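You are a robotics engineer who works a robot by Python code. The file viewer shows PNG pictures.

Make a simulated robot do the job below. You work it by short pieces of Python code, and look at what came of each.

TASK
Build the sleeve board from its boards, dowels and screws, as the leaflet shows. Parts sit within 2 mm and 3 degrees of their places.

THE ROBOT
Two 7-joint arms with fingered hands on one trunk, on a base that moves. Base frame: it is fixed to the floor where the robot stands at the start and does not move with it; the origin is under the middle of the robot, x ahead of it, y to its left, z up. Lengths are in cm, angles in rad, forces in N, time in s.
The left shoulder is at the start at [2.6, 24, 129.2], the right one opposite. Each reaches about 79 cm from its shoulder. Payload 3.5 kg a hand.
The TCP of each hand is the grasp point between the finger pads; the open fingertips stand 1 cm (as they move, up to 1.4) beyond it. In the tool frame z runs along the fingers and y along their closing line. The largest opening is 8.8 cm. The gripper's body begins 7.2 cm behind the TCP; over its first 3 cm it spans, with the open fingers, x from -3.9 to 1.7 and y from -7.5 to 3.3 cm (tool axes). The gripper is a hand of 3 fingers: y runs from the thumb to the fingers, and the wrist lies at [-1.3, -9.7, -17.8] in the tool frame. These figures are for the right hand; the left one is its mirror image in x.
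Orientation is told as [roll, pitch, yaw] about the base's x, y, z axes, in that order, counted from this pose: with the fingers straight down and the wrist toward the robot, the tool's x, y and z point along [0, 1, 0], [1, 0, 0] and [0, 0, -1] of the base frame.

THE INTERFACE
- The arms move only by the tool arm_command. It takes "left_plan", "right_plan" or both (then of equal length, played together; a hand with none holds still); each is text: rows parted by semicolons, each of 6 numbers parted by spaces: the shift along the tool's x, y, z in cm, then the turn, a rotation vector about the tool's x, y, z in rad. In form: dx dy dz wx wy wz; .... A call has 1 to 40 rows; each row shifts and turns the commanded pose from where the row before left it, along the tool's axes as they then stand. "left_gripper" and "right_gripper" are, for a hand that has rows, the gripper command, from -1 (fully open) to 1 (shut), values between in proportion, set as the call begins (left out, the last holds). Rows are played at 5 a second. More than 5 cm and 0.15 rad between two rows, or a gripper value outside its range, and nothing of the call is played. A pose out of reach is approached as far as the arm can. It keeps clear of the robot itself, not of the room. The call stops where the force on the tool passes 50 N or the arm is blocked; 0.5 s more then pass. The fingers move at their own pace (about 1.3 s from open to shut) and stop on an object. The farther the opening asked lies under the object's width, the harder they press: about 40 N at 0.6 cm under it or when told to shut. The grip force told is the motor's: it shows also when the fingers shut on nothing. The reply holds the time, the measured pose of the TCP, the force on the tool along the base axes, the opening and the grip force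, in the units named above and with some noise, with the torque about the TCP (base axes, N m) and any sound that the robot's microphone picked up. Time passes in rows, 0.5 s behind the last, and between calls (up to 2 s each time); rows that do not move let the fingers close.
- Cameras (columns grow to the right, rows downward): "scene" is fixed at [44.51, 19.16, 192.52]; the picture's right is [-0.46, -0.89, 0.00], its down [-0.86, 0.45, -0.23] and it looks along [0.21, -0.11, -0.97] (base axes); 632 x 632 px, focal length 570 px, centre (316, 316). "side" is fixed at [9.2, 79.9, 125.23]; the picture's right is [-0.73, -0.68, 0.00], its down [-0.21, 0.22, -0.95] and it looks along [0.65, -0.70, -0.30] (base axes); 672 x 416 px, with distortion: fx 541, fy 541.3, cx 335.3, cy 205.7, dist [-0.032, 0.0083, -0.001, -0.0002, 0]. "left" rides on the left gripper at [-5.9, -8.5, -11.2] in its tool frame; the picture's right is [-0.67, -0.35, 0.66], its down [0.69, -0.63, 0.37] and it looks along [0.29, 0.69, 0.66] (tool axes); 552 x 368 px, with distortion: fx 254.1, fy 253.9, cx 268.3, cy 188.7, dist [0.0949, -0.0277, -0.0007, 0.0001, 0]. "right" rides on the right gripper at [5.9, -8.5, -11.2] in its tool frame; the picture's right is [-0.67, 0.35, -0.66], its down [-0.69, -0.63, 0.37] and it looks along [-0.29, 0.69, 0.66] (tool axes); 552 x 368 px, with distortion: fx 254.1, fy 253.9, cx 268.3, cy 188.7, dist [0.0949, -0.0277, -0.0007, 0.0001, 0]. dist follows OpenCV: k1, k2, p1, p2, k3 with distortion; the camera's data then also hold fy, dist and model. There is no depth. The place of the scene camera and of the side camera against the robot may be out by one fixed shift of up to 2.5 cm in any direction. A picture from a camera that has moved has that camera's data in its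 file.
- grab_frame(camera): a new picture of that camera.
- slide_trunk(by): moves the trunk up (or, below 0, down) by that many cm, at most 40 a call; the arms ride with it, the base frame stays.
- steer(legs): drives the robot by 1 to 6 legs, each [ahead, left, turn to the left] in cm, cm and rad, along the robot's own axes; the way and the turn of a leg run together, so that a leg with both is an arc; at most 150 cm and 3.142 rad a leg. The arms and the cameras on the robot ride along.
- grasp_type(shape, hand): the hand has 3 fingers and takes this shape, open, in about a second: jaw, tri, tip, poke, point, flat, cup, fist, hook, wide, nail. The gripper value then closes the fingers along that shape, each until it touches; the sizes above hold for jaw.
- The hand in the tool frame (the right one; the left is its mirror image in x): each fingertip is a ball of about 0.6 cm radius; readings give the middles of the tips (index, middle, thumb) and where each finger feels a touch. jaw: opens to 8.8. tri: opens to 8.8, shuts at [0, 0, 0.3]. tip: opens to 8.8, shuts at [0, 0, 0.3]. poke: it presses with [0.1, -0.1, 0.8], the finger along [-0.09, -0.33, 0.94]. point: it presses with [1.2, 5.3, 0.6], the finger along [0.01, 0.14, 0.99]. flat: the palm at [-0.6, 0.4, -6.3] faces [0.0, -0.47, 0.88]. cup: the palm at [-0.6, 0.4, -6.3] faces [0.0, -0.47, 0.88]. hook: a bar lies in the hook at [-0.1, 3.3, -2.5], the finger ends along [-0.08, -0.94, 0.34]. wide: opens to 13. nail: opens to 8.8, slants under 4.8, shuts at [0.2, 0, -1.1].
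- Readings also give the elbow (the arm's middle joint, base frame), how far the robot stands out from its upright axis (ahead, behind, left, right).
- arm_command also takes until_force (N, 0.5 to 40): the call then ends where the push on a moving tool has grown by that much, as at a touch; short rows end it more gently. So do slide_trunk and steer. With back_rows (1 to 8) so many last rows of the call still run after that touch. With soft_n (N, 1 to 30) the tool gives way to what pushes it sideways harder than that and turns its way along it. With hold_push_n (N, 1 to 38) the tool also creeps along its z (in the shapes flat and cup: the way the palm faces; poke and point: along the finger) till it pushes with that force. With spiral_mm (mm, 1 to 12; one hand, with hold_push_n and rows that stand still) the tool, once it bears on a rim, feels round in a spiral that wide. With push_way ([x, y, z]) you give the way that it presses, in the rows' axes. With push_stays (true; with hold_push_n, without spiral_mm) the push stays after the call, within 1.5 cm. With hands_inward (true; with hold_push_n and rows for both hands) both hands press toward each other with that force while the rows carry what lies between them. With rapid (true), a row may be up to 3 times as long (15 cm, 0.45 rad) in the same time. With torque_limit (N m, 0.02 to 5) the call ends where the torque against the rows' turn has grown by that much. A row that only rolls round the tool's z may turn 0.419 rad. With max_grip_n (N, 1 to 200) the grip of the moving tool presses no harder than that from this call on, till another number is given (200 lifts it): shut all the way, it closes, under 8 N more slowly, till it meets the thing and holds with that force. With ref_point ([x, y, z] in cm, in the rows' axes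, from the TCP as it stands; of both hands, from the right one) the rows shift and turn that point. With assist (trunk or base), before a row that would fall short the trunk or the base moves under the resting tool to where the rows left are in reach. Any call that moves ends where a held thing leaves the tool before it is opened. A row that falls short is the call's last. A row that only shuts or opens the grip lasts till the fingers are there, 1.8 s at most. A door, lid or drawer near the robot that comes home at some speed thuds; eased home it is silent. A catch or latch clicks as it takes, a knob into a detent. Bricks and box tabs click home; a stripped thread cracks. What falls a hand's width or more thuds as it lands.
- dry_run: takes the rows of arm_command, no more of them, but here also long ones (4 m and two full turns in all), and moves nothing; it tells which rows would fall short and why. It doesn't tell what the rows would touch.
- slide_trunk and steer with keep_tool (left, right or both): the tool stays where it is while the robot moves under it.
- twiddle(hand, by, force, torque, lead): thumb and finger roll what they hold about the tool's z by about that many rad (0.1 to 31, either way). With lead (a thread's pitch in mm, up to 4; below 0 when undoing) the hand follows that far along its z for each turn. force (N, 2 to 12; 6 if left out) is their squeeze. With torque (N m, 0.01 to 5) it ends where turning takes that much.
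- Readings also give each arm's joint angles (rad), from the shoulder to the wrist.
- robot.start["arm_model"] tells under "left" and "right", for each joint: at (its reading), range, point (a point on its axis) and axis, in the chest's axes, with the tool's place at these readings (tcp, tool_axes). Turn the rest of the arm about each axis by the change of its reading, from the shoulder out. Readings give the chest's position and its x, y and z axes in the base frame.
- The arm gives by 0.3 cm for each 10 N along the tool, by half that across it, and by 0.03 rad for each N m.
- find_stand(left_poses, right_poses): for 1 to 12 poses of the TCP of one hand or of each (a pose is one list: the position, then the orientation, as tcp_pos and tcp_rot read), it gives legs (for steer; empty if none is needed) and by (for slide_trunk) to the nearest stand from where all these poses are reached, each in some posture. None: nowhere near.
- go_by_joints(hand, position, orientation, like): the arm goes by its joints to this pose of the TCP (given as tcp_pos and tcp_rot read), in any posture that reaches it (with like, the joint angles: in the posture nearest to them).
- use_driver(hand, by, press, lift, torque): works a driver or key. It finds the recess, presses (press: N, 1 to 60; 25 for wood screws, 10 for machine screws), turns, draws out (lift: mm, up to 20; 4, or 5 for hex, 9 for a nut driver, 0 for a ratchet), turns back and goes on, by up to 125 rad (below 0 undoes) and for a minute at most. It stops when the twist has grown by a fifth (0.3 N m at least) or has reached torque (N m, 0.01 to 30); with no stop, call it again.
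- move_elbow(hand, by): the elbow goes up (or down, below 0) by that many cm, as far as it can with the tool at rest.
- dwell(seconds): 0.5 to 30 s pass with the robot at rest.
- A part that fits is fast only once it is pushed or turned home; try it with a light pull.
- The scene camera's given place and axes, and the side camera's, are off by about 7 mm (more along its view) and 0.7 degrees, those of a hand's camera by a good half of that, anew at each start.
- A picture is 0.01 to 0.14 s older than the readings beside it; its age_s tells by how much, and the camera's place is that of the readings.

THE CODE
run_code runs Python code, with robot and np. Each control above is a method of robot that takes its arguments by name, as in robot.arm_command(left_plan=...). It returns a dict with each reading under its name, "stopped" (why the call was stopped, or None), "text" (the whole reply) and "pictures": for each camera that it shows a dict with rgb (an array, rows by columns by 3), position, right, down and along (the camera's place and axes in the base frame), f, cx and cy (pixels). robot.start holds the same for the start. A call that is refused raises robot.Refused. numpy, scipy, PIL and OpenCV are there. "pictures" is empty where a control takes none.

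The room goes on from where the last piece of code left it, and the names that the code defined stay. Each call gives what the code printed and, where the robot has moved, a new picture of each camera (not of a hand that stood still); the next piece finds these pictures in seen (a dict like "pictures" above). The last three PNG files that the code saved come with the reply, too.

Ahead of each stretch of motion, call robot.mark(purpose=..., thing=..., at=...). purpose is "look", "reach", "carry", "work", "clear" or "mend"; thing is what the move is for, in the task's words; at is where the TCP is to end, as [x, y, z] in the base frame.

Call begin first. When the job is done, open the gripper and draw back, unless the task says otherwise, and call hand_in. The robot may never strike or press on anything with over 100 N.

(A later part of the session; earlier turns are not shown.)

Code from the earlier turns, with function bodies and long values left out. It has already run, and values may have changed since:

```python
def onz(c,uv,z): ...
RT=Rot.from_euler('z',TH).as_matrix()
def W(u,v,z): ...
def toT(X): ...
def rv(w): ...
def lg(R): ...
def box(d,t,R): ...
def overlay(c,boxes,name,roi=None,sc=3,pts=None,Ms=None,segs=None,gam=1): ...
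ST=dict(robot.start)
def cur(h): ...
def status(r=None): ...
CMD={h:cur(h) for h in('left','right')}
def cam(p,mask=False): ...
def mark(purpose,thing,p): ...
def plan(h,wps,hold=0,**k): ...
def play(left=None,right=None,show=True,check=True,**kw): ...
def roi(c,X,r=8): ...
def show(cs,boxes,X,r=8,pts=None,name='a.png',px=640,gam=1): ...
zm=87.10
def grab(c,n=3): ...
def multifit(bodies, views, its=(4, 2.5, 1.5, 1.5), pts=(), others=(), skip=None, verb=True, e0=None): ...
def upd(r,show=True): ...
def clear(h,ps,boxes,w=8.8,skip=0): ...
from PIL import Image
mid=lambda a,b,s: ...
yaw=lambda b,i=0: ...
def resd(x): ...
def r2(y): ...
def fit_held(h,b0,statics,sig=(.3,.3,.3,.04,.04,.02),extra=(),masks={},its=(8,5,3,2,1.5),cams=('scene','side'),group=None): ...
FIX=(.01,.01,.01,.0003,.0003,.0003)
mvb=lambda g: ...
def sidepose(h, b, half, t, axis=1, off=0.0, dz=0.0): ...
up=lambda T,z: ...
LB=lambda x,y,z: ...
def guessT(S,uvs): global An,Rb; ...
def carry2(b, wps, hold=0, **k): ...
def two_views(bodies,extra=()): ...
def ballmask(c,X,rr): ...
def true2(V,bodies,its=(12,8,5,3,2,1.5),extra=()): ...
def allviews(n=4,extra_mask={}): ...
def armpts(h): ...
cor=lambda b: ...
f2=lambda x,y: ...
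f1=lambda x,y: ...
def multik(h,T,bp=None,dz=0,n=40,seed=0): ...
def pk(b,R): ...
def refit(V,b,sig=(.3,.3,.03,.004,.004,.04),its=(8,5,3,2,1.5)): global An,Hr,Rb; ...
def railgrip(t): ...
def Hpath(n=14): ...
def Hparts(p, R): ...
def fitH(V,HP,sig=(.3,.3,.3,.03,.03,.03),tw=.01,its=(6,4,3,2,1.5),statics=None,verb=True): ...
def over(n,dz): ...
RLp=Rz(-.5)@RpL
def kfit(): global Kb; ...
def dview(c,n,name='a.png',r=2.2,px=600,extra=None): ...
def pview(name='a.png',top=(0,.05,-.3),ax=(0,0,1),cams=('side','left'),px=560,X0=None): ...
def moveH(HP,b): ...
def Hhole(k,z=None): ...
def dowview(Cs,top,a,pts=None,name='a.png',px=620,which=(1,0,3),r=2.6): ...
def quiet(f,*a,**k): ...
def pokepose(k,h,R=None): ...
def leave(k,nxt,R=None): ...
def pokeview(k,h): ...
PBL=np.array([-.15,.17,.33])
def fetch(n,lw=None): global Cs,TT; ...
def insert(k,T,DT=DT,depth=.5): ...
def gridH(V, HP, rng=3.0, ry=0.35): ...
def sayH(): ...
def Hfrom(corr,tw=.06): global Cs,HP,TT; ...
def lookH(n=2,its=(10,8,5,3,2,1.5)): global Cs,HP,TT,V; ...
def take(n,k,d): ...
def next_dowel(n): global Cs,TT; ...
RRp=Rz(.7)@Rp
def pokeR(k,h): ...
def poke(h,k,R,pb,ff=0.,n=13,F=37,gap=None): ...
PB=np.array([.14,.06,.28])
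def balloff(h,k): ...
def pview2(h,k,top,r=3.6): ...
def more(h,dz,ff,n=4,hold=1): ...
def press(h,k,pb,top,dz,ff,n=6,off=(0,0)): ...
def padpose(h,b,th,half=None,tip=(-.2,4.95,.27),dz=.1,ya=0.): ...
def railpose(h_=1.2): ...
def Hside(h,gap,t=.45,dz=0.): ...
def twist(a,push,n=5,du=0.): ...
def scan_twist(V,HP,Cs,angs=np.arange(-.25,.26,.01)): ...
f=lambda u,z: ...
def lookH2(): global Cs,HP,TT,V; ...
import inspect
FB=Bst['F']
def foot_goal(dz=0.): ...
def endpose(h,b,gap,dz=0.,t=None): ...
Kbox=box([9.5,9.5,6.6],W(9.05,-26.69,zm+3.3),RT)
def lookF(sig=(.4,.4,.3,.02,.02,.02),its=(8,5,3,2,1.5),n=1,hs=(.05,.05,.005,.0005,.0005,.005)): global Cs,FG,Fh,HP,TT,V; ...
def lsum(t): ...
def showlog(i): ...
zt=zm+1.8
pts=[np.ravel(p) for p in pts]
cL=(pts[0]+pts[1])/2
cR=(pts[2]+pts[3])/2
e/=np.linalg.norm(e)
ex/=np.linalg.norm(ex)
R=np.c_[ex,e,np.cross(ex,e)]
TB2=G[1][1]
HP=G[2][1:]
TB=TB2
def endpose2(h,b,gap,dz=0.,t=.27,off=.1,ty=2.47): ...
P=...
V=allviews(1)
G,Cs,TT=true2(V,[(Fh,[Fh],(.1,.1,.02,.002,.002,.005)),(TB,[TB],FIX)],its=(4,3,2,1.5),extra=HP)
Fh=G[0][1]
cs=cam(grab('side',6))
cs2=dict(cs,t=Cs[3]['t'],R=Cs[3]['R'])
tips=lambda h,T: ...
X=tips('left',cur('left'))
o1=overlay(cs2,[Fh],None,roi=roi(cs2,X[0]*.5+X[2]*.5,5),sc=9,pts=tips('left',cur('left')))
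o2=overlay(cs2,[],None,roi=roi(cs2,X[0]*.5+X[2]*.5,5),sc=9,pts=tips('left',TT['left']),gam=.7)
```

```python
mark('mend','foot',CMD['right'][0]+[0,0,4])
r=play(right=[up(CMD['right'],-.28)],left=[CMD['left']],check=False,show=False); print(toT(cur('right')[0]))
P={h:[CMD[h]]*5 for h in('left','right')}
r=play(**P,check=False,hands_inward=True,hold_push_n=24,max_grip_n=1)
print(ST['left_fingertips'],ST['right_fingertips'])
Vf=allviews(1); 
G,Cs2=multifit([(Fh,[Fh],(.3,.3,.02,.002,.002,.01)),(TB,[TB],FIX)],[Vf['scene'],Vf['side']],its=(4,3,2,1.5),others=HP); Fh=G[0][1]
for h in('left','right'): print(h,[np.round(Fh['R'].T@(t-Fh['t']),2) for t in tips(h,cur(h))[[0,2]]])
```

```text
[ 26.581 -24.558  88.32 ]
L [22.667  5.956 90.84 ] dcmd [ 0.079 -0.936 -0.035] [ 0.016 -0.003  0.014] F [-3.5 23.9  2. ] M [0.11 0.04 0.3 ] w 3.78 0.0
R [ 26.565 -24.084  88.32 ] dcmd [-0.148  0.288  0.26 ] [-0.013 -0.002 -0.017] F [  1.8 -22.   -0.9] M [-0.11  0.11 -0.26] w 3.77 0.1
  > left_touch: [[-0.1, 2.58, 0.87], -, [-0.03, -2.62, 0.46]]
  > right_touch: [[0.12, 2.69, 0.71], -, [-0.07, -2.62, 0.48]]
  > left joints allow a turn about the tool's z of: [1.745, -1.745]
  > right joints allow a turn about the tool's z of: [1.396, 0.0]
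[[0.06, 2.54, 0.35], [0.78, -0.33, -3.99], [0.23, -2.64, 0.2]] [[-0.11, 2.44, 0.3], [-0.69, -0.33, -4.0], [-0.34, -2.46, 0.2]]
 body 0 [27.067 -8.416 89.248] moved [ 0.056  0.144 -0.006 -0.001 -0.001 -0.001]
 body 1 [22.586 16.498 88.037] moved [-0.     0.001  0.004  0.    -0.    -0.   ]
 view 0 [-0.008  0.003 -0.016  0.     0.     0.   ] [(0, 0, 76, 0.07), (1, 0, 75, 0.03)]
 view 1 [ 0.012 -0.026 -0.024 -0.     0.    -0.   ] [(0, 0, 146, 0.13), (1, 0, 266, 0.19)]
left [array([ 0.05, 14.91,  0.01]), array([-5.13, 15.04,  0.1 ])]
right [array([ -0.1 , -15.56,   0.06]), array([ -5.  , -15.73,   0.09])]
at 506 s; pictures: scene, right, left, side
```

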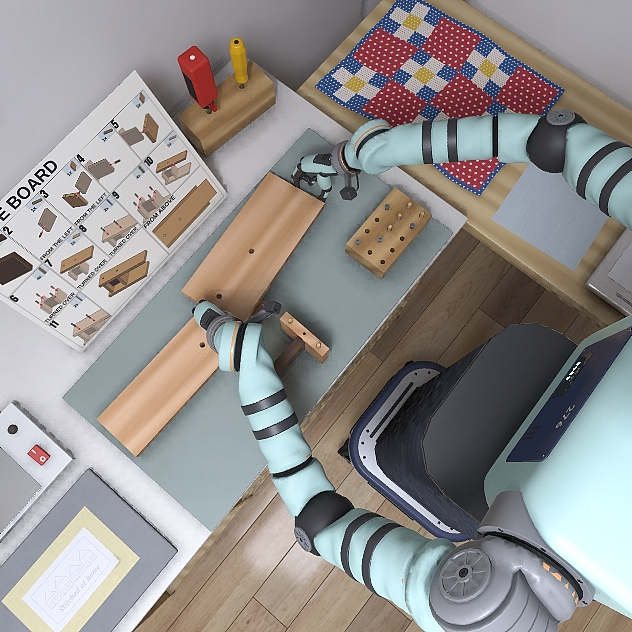

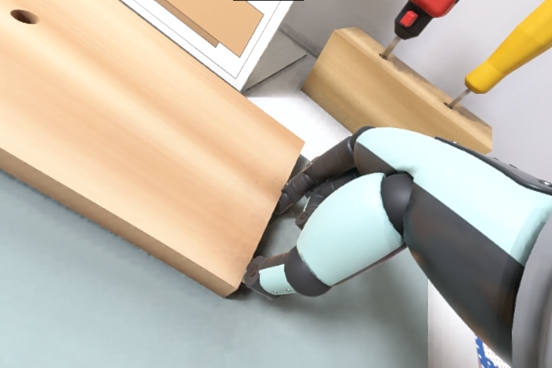

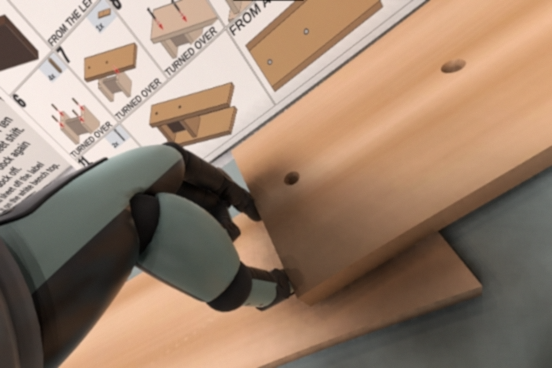

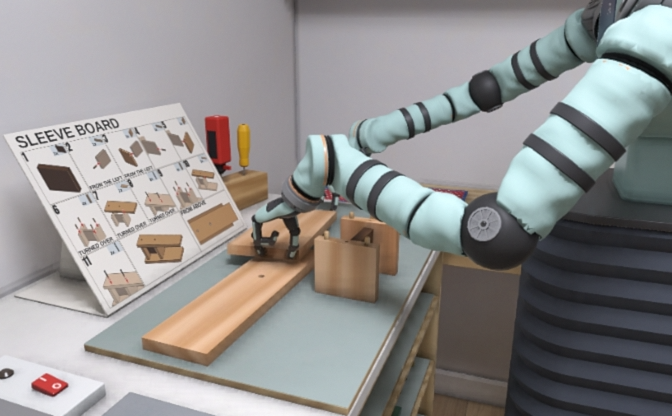

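```python
FG=foot_goal(); t0=Fh['t']; R0_=Fh['R']
wps=[(t0+[0,0,2.5],mid(R0_,FG['R'],.2)),(W(24,-4.5,96),mid(R0_,FG['R'],.75)),(W(21.5,-2.2,99.6),FG['R'])]
P2=carry2(Fh,wps,hold=0,v=1.1,w=.016,blend=2,ease=4); print(len(P2['left']))
mark('carry','foot',P2['right'][-1][0])
r=play(**P2,check=True,hands_inward=True,hold_push_n=26,max_grip_n=1)
print(ST['left_fingertips'],ST['right_fingertips'])
if not r.get('stopped'):
    Fh=box(Fh['d'],*wps[-1]); lookF()
    for h in('left','right'): print(h,[np.round(Fh['R'].T@(t-Fh['t']),2) for t in tips(h,cur(h))[[0,2]]])
    show([Cs[2],Cs[3]],[Fh]+HP,Fh['t']-[0,0,3],r=20)
```

```text
18
L [19.734 13.19  99.76 ] dcmd [ 0.018 -0.539 -0.154] [ 0.02  -0.002  0.005] F [ 0.7 27.1 -2.3] M [ 0.2   0.06 -0.17] w 3.64 0.1
R [ 18.301 -17.68   99.83 ] dcmd [-0.112  0.223  0.087] [-0.016  0.006 -0.009] F [ -1.3 -26.9  -2.7] M [-0.19  0.06  0.11] w 3.95 0.1
  > left_touch: [[-0.32, 2.59, 0.78], -, [-0.16, -2.74, 0.7]]
  > right_touch: [[0.23, 2.62, 0.75], -, [0.27, -2.75, 0.78]]
  > left joints allow a turn about the tool's z of: [2.269, -2.269]
  > right joints allow a turn about the tool's z of: [1.047, -0.873]
[[0.0, 2.43, 0.35], [0.78, -0.33, -3.99], [0.16, -2.47, 0.33]] [[-0.03, 2.51, 0.31], [-0.69, -0.33, -4.0], [0.03, -2.66, 0.15]]
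 body 0 [21.567 -2.134 99.37 ] moved [ 0.067  0.066 -0.23  -0.004  0.018 -0.005]
 body 1 [22.584 16.497 88.039] moved [-0.003 -0.     0.006  0.    -0.    -0.   ]
 body 2 [ 8.313  5.074 91.561] moved [ 0.014  0.04   0.    -0.     0.    -0.001]
 view 0 [ 0.137  0.065 -0.113  0.002 -0.002  0.001] [(0, 0, 142, 0.08), (1, 0, 119, 0.09), (2, 2, 30, 0.18)]
 view 1 [ 0.037  0.077 -0.077  0.003 -0.     0.002] [(0, 0, 135, 0.08), (1, 0, 17, 0.29)]
 view 2 [-0.003  0.014 -0.072  0.     0.     0.   ] [(0, 0, 95, 0.06), (1, 0, 57, 0.04), (2, 0, 120, 0.26), (2, 1, 81, 0.18), (2, 2, 60, 0.26)]
 view 3 [ 0.021 -0.045 -0.032  0.     0.     0.   ] [(0, 0, 130, 0.1), (1, 0, 307, 0.14), (2, 0, 61, 0.18), (2, 1, 31, 0.07), (2, 2, 141, 0.28)]
foot [21.567 -2.134 99.37 ] [-0.004  0.018 -0.047]
A [ 8.06  -0.256 91.606] B [ 8.522 10.497 91.611] yaw -0.039 spacing 10.76 twists [-0.001, -0.035, 0.0]
off goal [13.561 -0.611  2.357] [-0.004  0.018 -0.004]
  B [array([13.59, -0.6 ,  2.36]), array([13.59, -0.63,  2.24])]
  A [array([13.55, -0.6 ,  2.41]), array([13.55, -0.63,  2.29])]
left [-2.389 15.321  0.329]
right [ -2.504 -15.553   0.261]
left [array([-0.11, 15.16,  0.12]), array([-5.01, 15.27,  0.01])]
right [array([ -0.03, -15.64,   0.07]), array([ -5.2 , -15.61,   0.17])]
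at 510 s; pictures: scene, right, left, side, a.png
```

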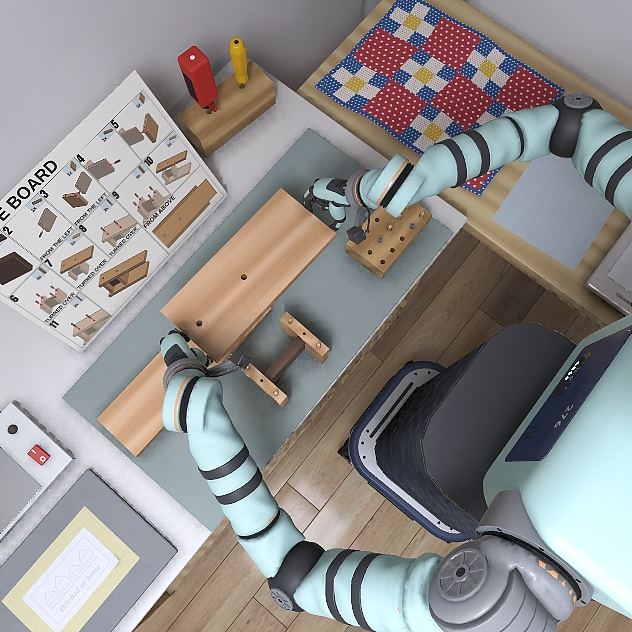

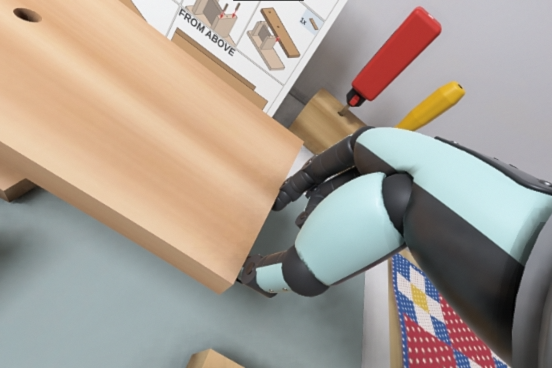

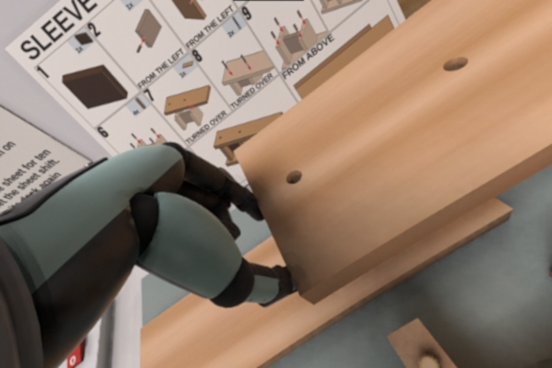

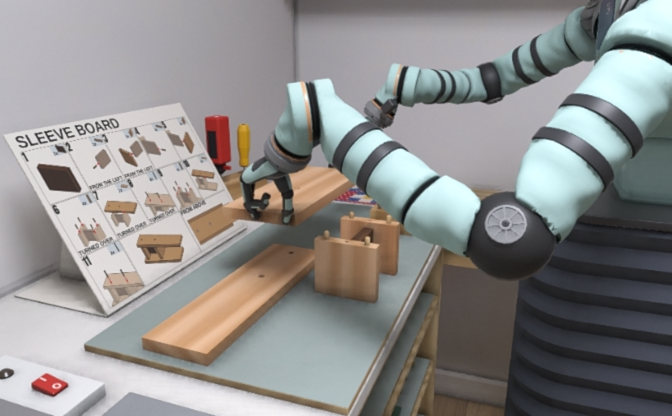

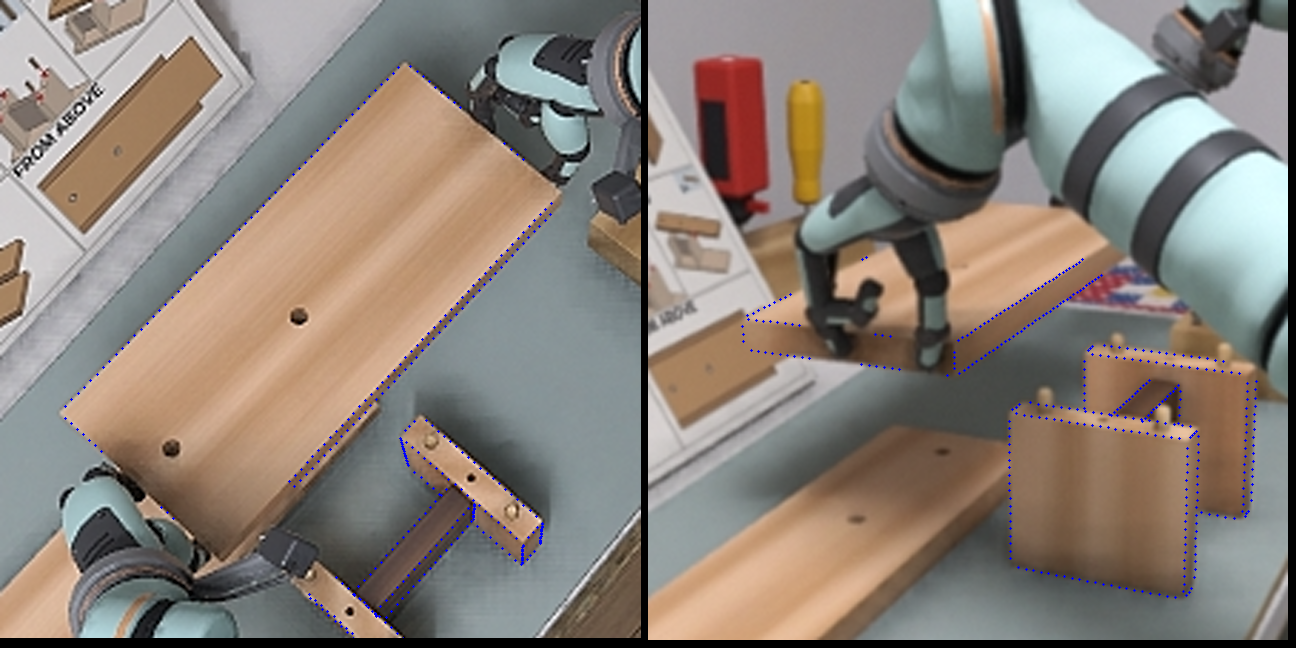

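```python
wps=[(FG['t']+RT@[3,0,2.2],FG['R']),(FG['t']+[0,0,1.55],FG['R'])]
P2=carry2(Fh,wps,hold=1,v=1.1,w=.016,blend=2,ease=4); print(len(P2['left']))
mark('carry','foot',P2['right'][-1][0])
r=play(**P2,check=False,hands_inward=True,hold_push_n=26,max_grip_n=1)
print(ST['left_fingertips'],ST['right_fingertips'])
if not r.get('stopped'):
    Fh=box(Fh['d'],*wps[-1]); lookF(n=2,hs=(.02,.02,.005,.0005,.0005,.003))
    for h in('left','right'): print(h,[np.round(Fh['R'].T@(t-Fh['t']),2) for t in tips(h,cur(h))[[0,2]]])
    show([Cs[2],Cs[3]],[Fh]+HP,Fh['t']-[0,0,3],r=20)
    show([Cs[0],Cs[1]],[Fh]+HP,Fh['t']-[0,0,3],r=30,px=900,name='b.png')
```

```text
18
L [ 6.043 13.882 98.87 ] dcmd [-0.045 -0.45  -0.261] [0.017 0.005 0.011] F [ 0.5 26.1 -1.7] M [0.19 0.07 0.02] w 3.69 0.0
R [  4.827 -17.015  99.05 ] dcmd [-0.076  0.289  0.229] [-0.014 -0.003 -0.006] F [ -1.4 -26.3  -3. ] M [-0.23  0.02 -0.17] w 3.5 0.1
  > left_touch: [[-0.34, 2.53, 0.88], -, [-0.24, -2.71, 0.73]]
  > right_touch: [[0.1, 2.73, 0.9], -, [0.25, -2.56, 0.66]]
  > left joints allow a turn about the tool's z of: [5.061, -1.047]
  > right joints allow a turn about the tool's z of: [0.524, -1.222]
[[0.0, 2.37, 0.39], [0.78, -0.33, -3.99], [0.09, -2.48, 0.17]] [[-0.02, 2.61, 0.45], [-0.69, -0.33, -4.0], [-0.12, -2.54, 0.24]]
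 body 0 [ 8.073 -1.52  98.475] moved [ 0.067  0.003 -0.088 -0.004  0.018  0.002]
 body 1 [22.585 16.498 88.042] moved [-0.002  0.001  0.008  0.    -0.    -0.   ]
 body 2 [ 8.313  5.076 91.56 ] moved [-0.     0.002 -0.001  0.    -0.     0.002]
 view 0 [ 0.199 -0.03  -0.056  0.001 -0.004 -0.   ] [(0, 0, 150, 0.09), (1, 0, 37, 0.11), (2, 0, 51, 0.09), (2, 2, 71, 0.12)]
 view 1 [ 0.026  0.08  -0.158 -0.    -0.004  0.   ] [(0, 0, 138, 0.08), (2, 0, 9, 0.15)]
 view 2 [-0.009  0.017 -0.042  0.     0.    -0.   ] [(0, 0, 106, 0.04), (1, 0, 118, 0.06)]
 view 3 [ 0.019 -0.039 -0.021 -0.     0.001  0.   ] [(0, 0, 185, 0.08), (1, 0, 305, 0.14), (2, 0, 9, 0.11), (2, 1, 1, 0.37), (2, 2, 123, 0.18)]
foot [ 8.073 -1.52  98.475] [-0.004  0.018 -0.041]
A [ 8.071 -0.254 91.604] B [ 8.51 10.5  91.61] yaw -0.037 spacing 10.76 twists [-0.001, -0.035, 0.0]
off goal [0.053 0.001 1.462] [-0.004  0.018 -0.   ]
  B [array([ 0.04, -0.  ,  1.47]), array([ 0.04, -0.  ,  1.35])]
  A [array([ 0.04, -0.  ,  1.52]), array([ 0.04, -0.  ,  1.4 ])]
left [-2.414 15.29   0.399]
right [ -2.552 -15.534   0.337]
left [array([-0.28, 15.24,  0.11]), array([-5.14, 15.32,  0.15])]
right [array([  0.01, -15.52,   0.12]), array([ -5.15, -15.66,   0.1 ])]
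at 514 s; pictures: scene, right, left, side, a.png, b.png
```

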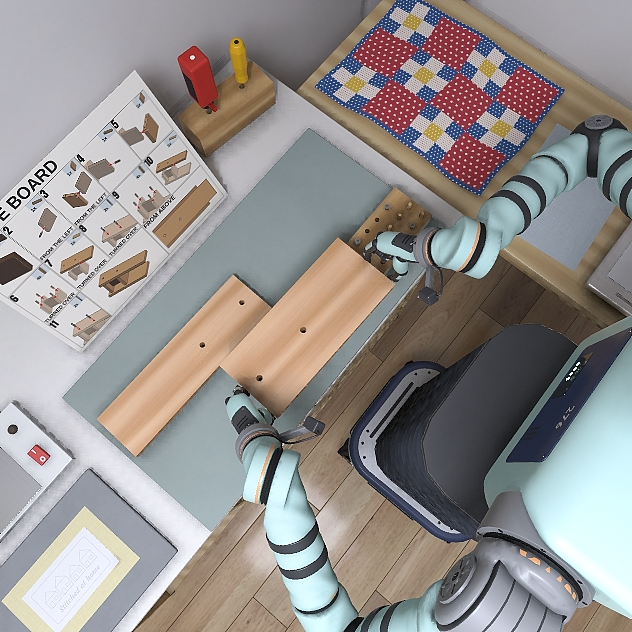

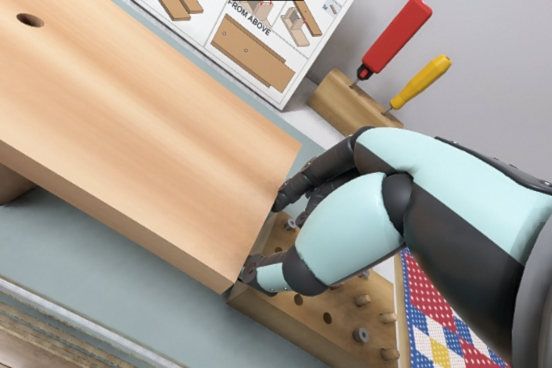

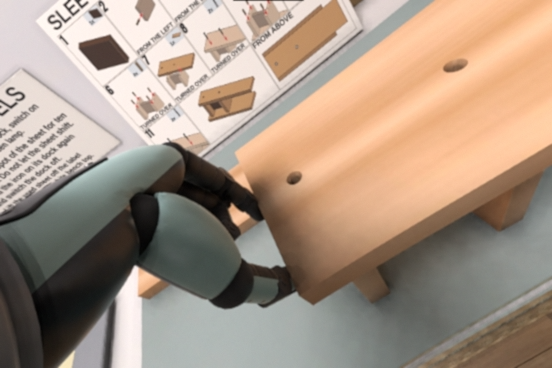

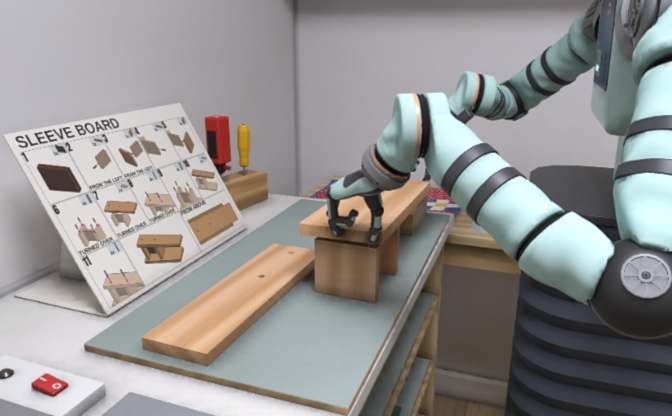

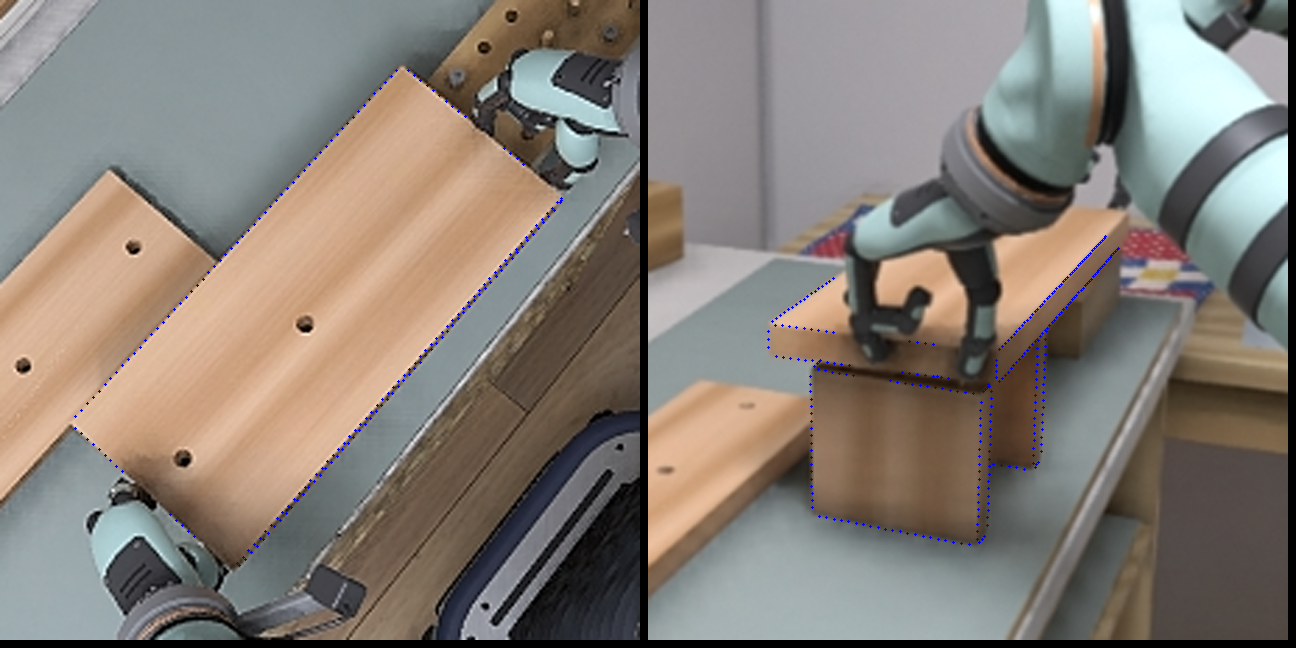

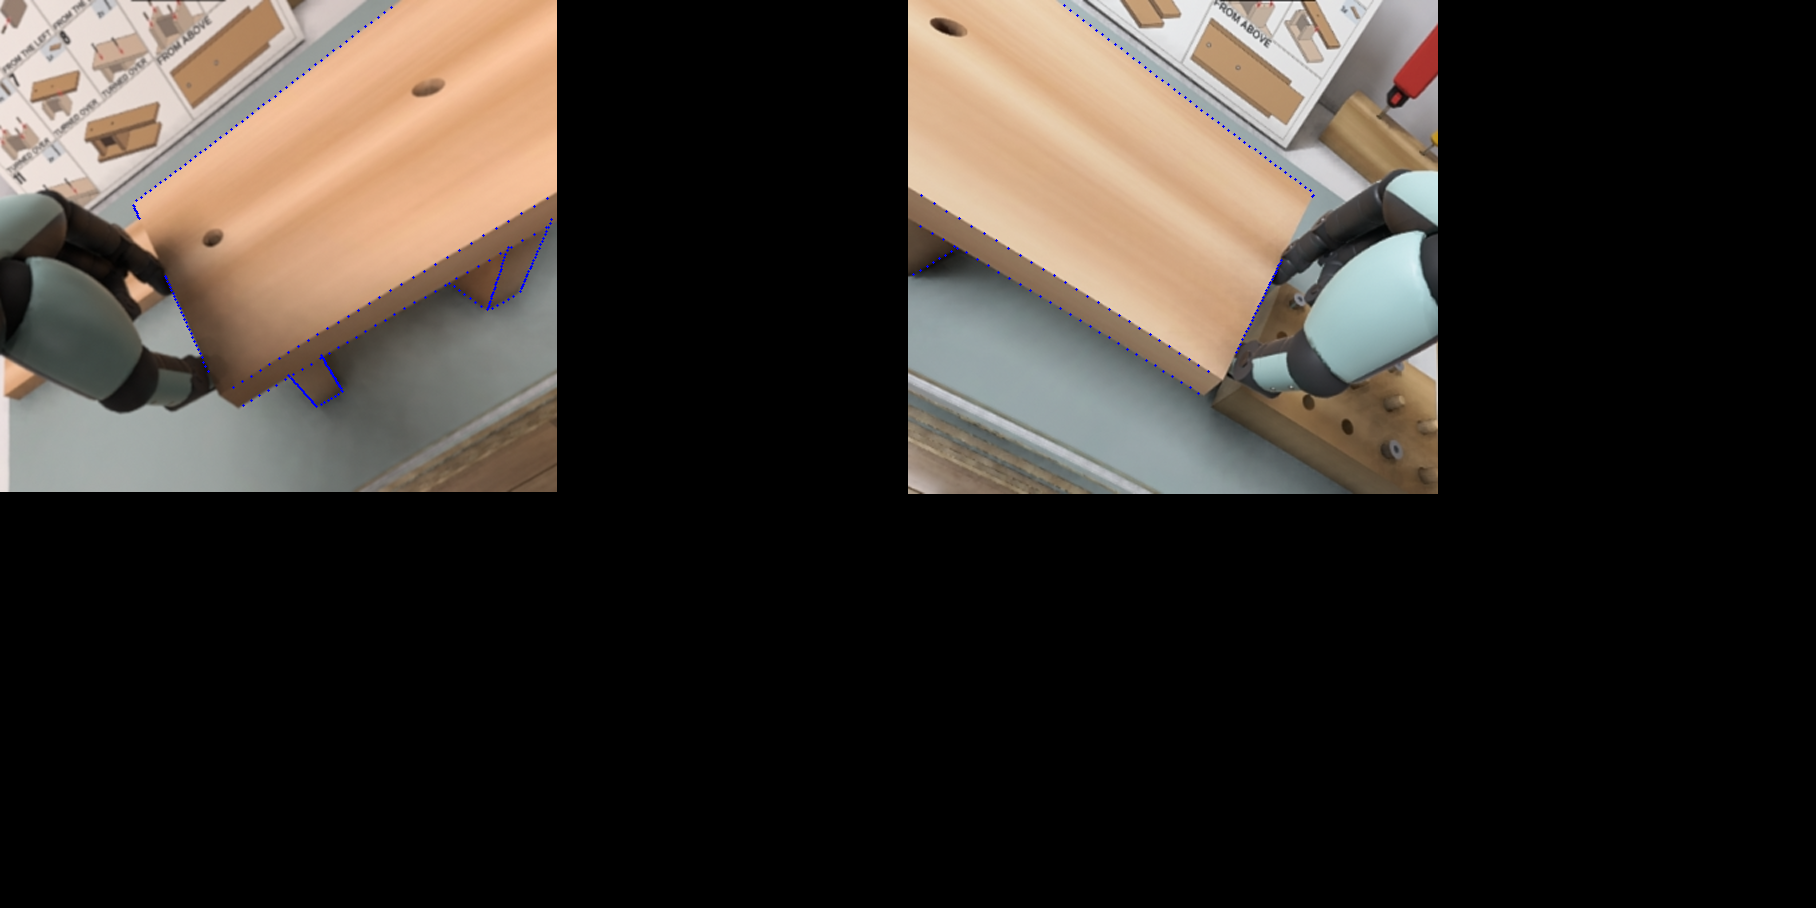

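```python
Rg=mid(Fh['R'],FG['R'],.6)
wps=[(FG['t']+RT@[.015,0,1.1],Rg),(FG['t']+RT@[.015,0,.4],Rg)]
P2=carry2(Fh,wps,hold=2,v=.22,w=.006,blend=.1,ease=1); print(len(P2['left']))
mark('carry','foot',P2['right'][-1][0])
r=play(**P2,check=False,hands_inward=True,hold_push_n=26,max_grip_n=1)
print(ST['left_fingertips'],ST['right_fingertips'],np.array(ST.get('left_mean force'))@RT,np.array(ST.get('right_mean force'))@RT)
Fh=box(Fh['d'],FG['t']+[0,0,.7],Rg); lookF(n=2,sig=(.2,.2,.3,.02,.02,.02),hs=(.15,.15,.005,.0005,.0005,.015),its=(5,3,2,1.5))
for h in('left','right'): print(h,[np.round(Fh['R'].T@(t-Fh['t']),2) for t in tips(h,cur(h))[[0,2]]])
show([Cs[2],Cs[3]],[Fh]+HP,Fh['t']-[0,0,3],r=20)
```

```text
8
L [ 6.058 13.865 98.13 ] dcmd [ 0.015 -0.464  0.048] [ 0.015 -0.006  0.007] F [ 3.  26.3  7.2] M [ 0.19  0.04 -0.02] w 3.7 0.0
R [  4.813 -17.151  98.1  ] dcmd [-0.049  0.156  0.409] [-0.013 -0.002 -0.011] F [ -0.5 -24.1   1.3] M [-0.19 -0.04 -0.22] w 3.73 0.1
  > left_touch: [[-0.28, 2.67, 0.83], -, [-0.22, -2.71, 0.78]]
  > right_touch: [[0.26, 2.61, 0.88], -, [0.29, -2.63, 0.65]]
  > left joints allow a turn about the tool's z of: [5.061, -1.222]
  > right joints allow a turn about the tool's z of: [0.698, -4.363]
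[[0.0, 2.37, 0.39], [0.78, -0.33, -3.99], [0.09, -2.48, 0.17]] [[-0.1, 2.44, 0.3], [-0.69, -0.33, -4.0], [0.04, -2.55, 0.29]] [ 1.368 26.399  7.57 ] [ -0.305 -25.841   1.95 ]
 body 0 [ 7.989 -1.586 97.768] moved [-0.031 -0.064  0.055  0.008 -0.013 -0.003]
 body 1 [22.585 16.498 88.042] moved [-0.001  0.001  0.009  0.    -0.    -0.   ]
 body 2 [ 8.307  5.109 91.559] moved [-0.006  0.033 -0.001  0.    -0.     0.001]
 view 0 [ 0.183  0.001 -0.036  0.    -0.002 -0.001] [(0, 0, 149, 0.1), (1, 0, 37, 0.11), (2, 0, 58, 0.08), (2, 2, 67, 0.14)]
 view 1 [-0.015  0.095 -0.194  0.001 -0.003  0.001] [(0, 0, 139, 0.09), (2, 0, 7, 0.2)]
 view 2 [-0.009  0.017 -0.04   0.     0.    -0.   ] [(0, 0, 90, 0.06), (1, 0, 120, 0.08)]
 view 3 [ 0.019 -0.042 -0.02  -0.     0.001  0.   ] [(0, 0, 181, 0.1), (1, 0, 305, 0.15), (2, 0, 10, 0.06), (2, 2, 106, 0.18)]
foot [ 7.989 -1.586 97.768] [ 0.007 -0.006 -0.044]
A [ 8.069 -0.221 91.603] B [ 8.501 10.533 91.609] yaw -0.036 spacing 10.76 twists [-0.001, -0.035, 0.0]
off goal [-0.029 -0.097  0.755] [ 0.007 -0.006 -0.004]
  B [array([ 0.02, -0.08,  0.82]), array([ 0.02, -0.11,  0.86])]
  A [array([-0.02, -0.08,  0.74]), array([-0.02, -0.1 ,  0.78])]
left [-2.399 15.361  0.248]
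right [ -2.475 -15.576   0.284]
left [array([-0.23, 15.29, -0.05]), array([-5.08, 15.36,  0.01])]
right [array([ -0.04, -15.72,   0.2 ]), array([ -5.03, -15.56,   0.13])]
at 517 s; pictures: scene, right, left, side, a.png
```

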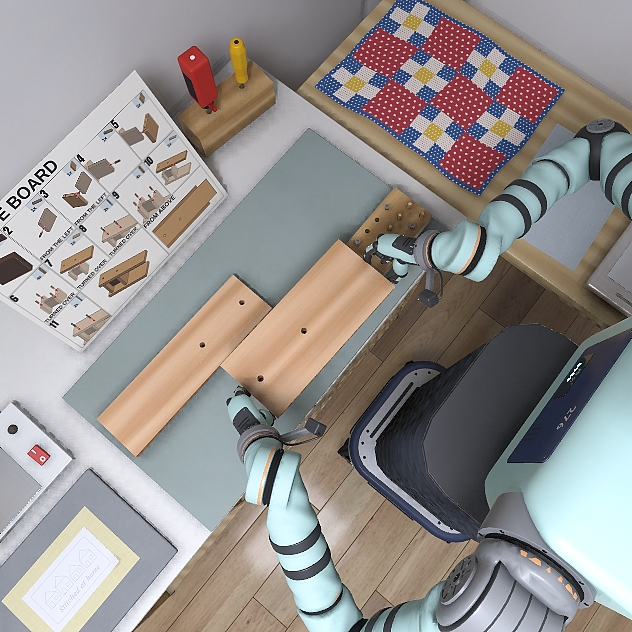

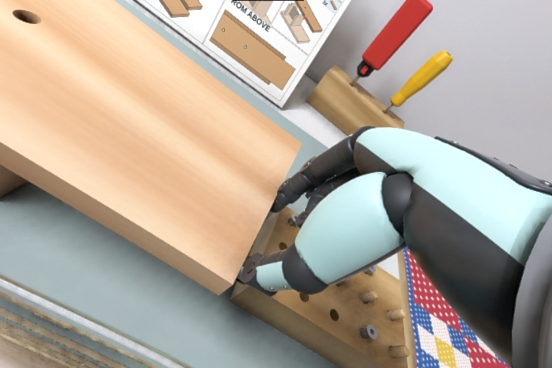

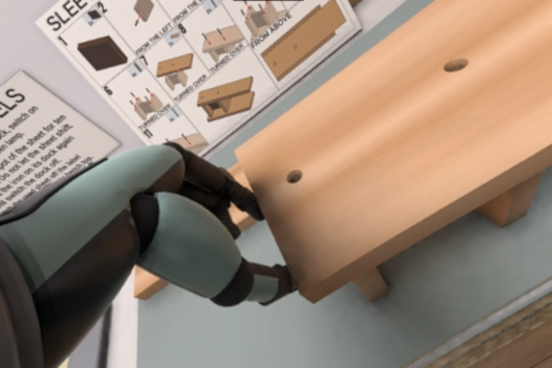

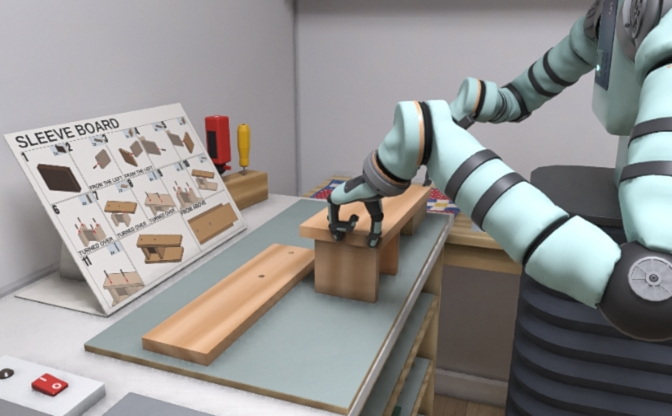

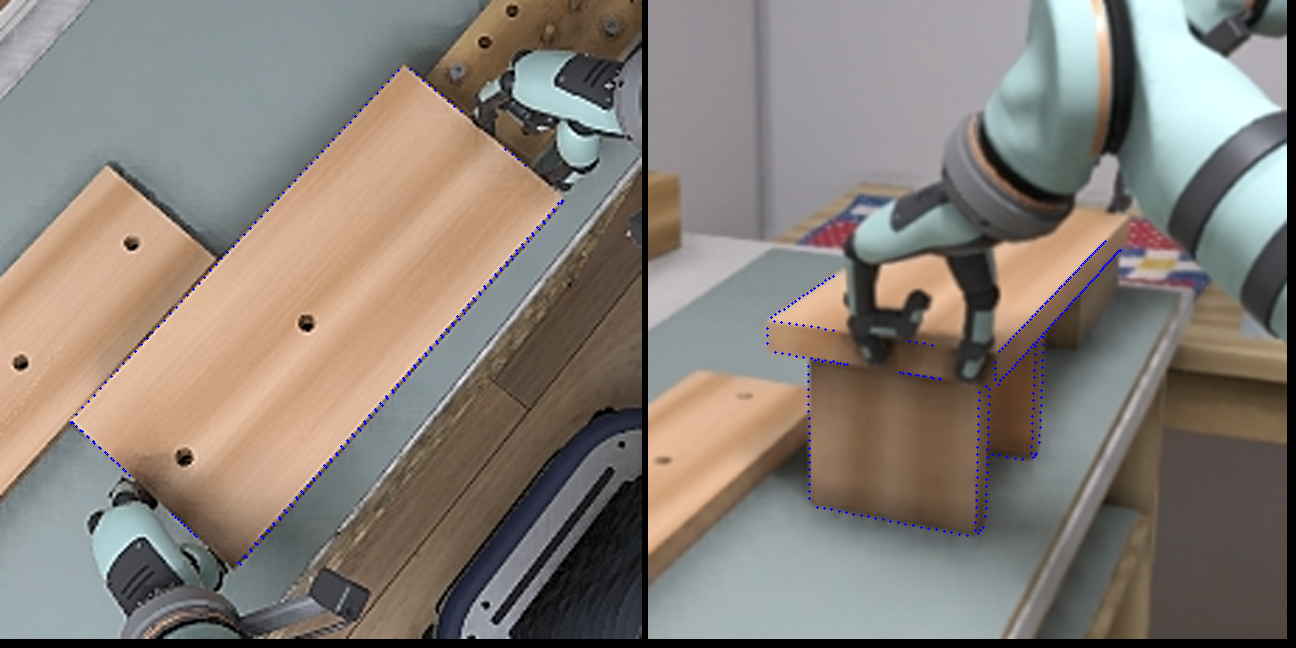

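```python
mark('work','foot',CMD['right'][0])
dl=[(0.04,-.12),(.08,-.24),(.08,-.34),(.06,-.36),(.06,-.1),(.06,.15),(.06,.25),(.06,.25)]
P2={h:[(CMD[h][0]+RT@[0,a,z*k if z<0 else z*k2],CMD[h][1]) for a,z in dl] for h,k,k2 in(('left',1,1),('right',.65,.3))}
r=play(**P2,check=False,hands_inward=True,hold_push_n=28,max_grip_n=1)
print(ST['left_fingertips'],ST['right_fingertips'],np.array(ST.get('left_mean force'))@RT,np.array(ST.get('right_mean force'))@RT)
lookF(n=2,sig=(.2,.2,.3,.02,.02,.02),hs=(.15,.15,.005,.0005,.0005,.015),its=(5,3,2,1.5))
for h in('left','right'): print(h,[np.round(Fh['R'].T@(t-Fh['t']),2) for t in tips(h,cur(h))[[0,2]]])
show([Cs[2],Cs[3]],[Fh]+HP,Fh['t']-[0,0,3],r=20)
```

```text
L [ 6.031 13.648 98.04 ] dcmd [-0.012 -0.741 -0.292] [0.016 0.002 0.006] F [ 0.7 27.4 -4.2] M [ 0.2   0.09 -0.02] w 3.54 0.1
R [  4.687 -16.912  97.95 ] dcmd [-0.176  0.334  0.184] [-0.017 -0.004 -0.012] F [ -0.1 -28.8  -2.2] M [-0.22 -0.04 -0.26] w 3.66 0.2
  > left_touch: [[-0.23, 2.53, 0.66], -, [-0.12, -2.57, 0.47]]
  > right_touch: [[0.21, 2.54, 0.98], -, [0.23, -2.59, 0.63]]
  > left joints allow a turn about the tool's z of: [5.061, -1.222]
  > right joints allow a turn about the tool's z of: [0.698, -4.363]
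Traceback (most recent call last):
  File "code259", line 5, in <module>
    print(ST['left_fingertips'],ST['right_fingertips'],np.array(ST.get('left_mean force'))@RT,np.array(ST.get('right_mean force'))@RT)
                                                       ~~~~~~~~~~~~~~~~~~~~~~~~~~~~~~~~~~~^~~
ValueError: matmul: Input operand 0 does not have enough dimensions (has 0, gufunc core with signature (n?,k),(k,m?)->(n?,m?) requires 1)
at 519 s; pictures: scene, side
```

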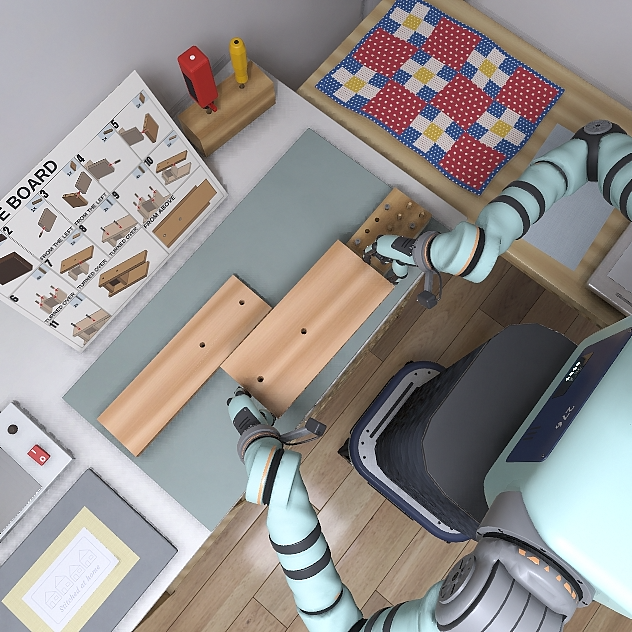

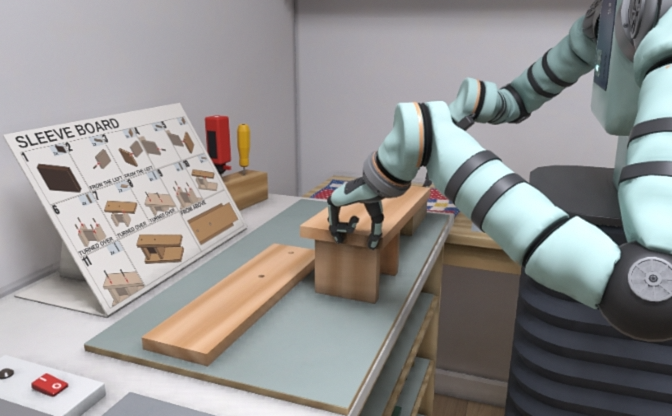

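```python
lookF(n=2,sig=(.2,.2,.3,.02,.02,.02),hs=(.15,.15,.05,.005,.005,.015),its=(5,3,2,1.5))
for h in('left','right'): print(h,[np.round(Fh['R'].T@(t-Fh['t']),2) for t in tips(h,cur(h))[[0,2]]])
show([Cs[2],Cs[3]],[Fh]+HP,Fh['t']-[0,0,3],r=20)
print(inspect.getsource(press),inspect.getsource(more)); print(RRp,RLp,PB,PBL)
```

```text
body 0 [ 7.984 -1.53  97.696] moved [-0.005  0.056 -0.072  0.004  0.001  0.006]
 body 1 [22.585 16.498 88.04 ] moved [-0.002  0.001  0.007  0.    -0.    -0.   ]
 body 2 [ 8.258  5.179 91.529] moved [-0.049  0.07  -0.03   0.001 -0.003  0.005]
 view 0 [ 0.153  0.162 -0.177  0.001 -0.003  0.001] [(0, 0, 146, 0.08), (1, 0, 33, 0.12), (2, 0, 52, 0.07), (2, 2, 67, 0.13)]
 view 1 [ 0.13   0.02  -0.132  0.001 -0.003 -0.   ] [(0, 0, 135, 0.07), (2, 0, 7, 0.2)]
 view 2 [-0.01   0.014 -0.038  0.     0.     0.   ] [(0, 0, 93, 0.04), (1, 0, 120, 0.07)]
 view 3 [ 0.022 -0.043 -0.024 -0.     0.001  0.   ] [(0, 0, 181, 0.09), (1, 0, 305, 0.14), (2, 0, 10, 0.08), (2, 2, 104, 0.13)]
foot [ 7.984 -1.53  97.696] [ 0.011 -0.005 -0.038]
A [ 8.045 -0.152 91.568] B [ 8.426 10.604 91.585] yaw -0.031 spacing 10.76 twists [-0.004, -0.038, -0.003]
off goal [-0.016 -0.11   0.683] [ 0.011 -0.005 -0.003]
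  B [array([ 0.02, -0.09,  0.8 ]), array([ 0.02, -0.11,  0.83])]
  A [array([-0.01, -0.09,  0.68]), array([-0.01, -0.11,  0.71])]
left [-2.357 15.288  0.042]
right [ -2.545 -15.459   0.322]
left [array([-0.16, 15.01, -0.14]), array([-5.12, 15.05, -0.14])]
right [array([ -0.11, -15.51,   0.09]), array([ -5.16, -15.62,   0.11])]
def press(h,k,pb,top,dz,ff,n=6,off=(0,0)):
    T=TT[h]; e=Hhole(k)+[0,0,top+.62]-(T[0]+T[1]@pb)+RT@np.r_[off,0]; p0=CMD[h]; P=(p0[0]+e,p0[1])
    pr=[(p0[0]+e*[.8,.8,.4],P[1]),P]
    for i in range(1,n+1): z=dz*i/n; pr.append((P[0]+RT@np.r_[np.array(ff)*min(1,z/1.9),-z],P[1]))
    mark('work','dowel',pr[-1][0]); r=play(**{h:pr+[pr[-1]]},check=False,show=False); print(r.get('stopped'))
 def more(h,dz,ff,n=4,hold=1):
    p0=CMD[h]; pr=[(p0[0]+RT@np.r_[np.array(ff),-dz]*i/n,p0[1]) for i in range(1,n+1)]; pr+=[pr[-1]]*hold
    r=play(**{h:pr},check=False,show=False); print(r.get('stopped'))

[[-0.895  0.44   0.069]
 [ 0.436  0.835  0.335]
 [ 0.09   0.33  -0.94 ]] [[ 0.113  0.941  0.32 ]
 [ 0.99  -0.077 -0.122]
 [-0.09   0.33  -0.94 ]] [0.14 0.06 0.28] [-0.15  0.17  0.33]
at 519 s; pictures: a.png
```

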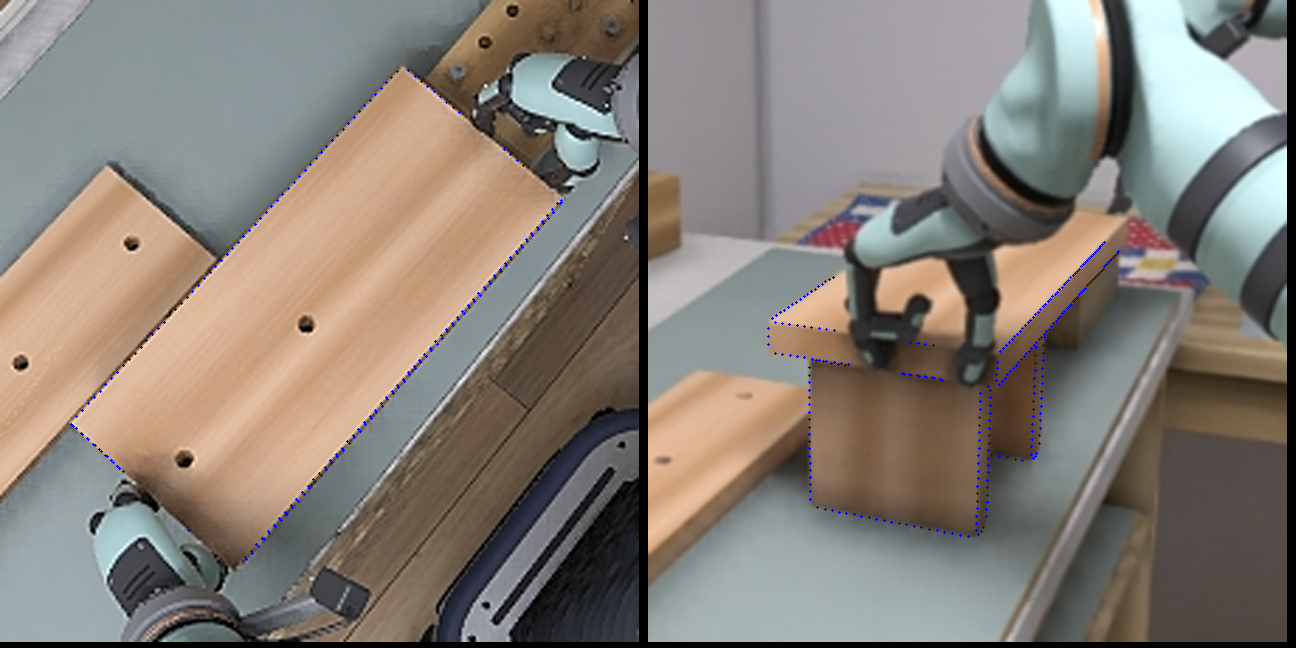

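```python
r=robot.dwell(seconds=.6); upd(r,False); status(r); print(np.array(ST['left_mean force'])@RT,np.array(ST['right_mean force'])@RT)
cs=cam(grab('side',8)); cs2=dict(cs,t=Cs[3]['t'],R=Cs[3]['R'])
o1=overlay(cs2,[],None,roi=roi(cs2,HP[2]['t']+[0,0,4.5],9),sc=8,gam=.7)
Image.fromarray(o1).save('a.png')
```

```text
L [ 6.041 13.698 98.06 ] dcmd [-0.001 -0.691 -0.272] [0.017 0.001 0.008] F [-1.3 27.6 -4.7] M [ 0.2   0.04 -0.03] w 3.78 0.1
R [  4.715 -16.87   97.89 ] dcmd [-0.147  0.377  0.124] [-0.017  0.003 -0.012] F [ -0.3 -28.2  -4.1] M [-0.2   0.16 -0.22] w 3.74 0.0
  > left_touch: [[-0.19, 2.53, 0.65], -, [-0.27, -2.77, 0.47]]
  > right_touch: [[0.26, 2.66, 0.93], -, [0.39, -2.57, 0.59]]
[ 0.163 27.705 -4.03 ] [ -0.359 -28.73   -2.38 ]
at 520 s; pictures: scene, side, a.png
```

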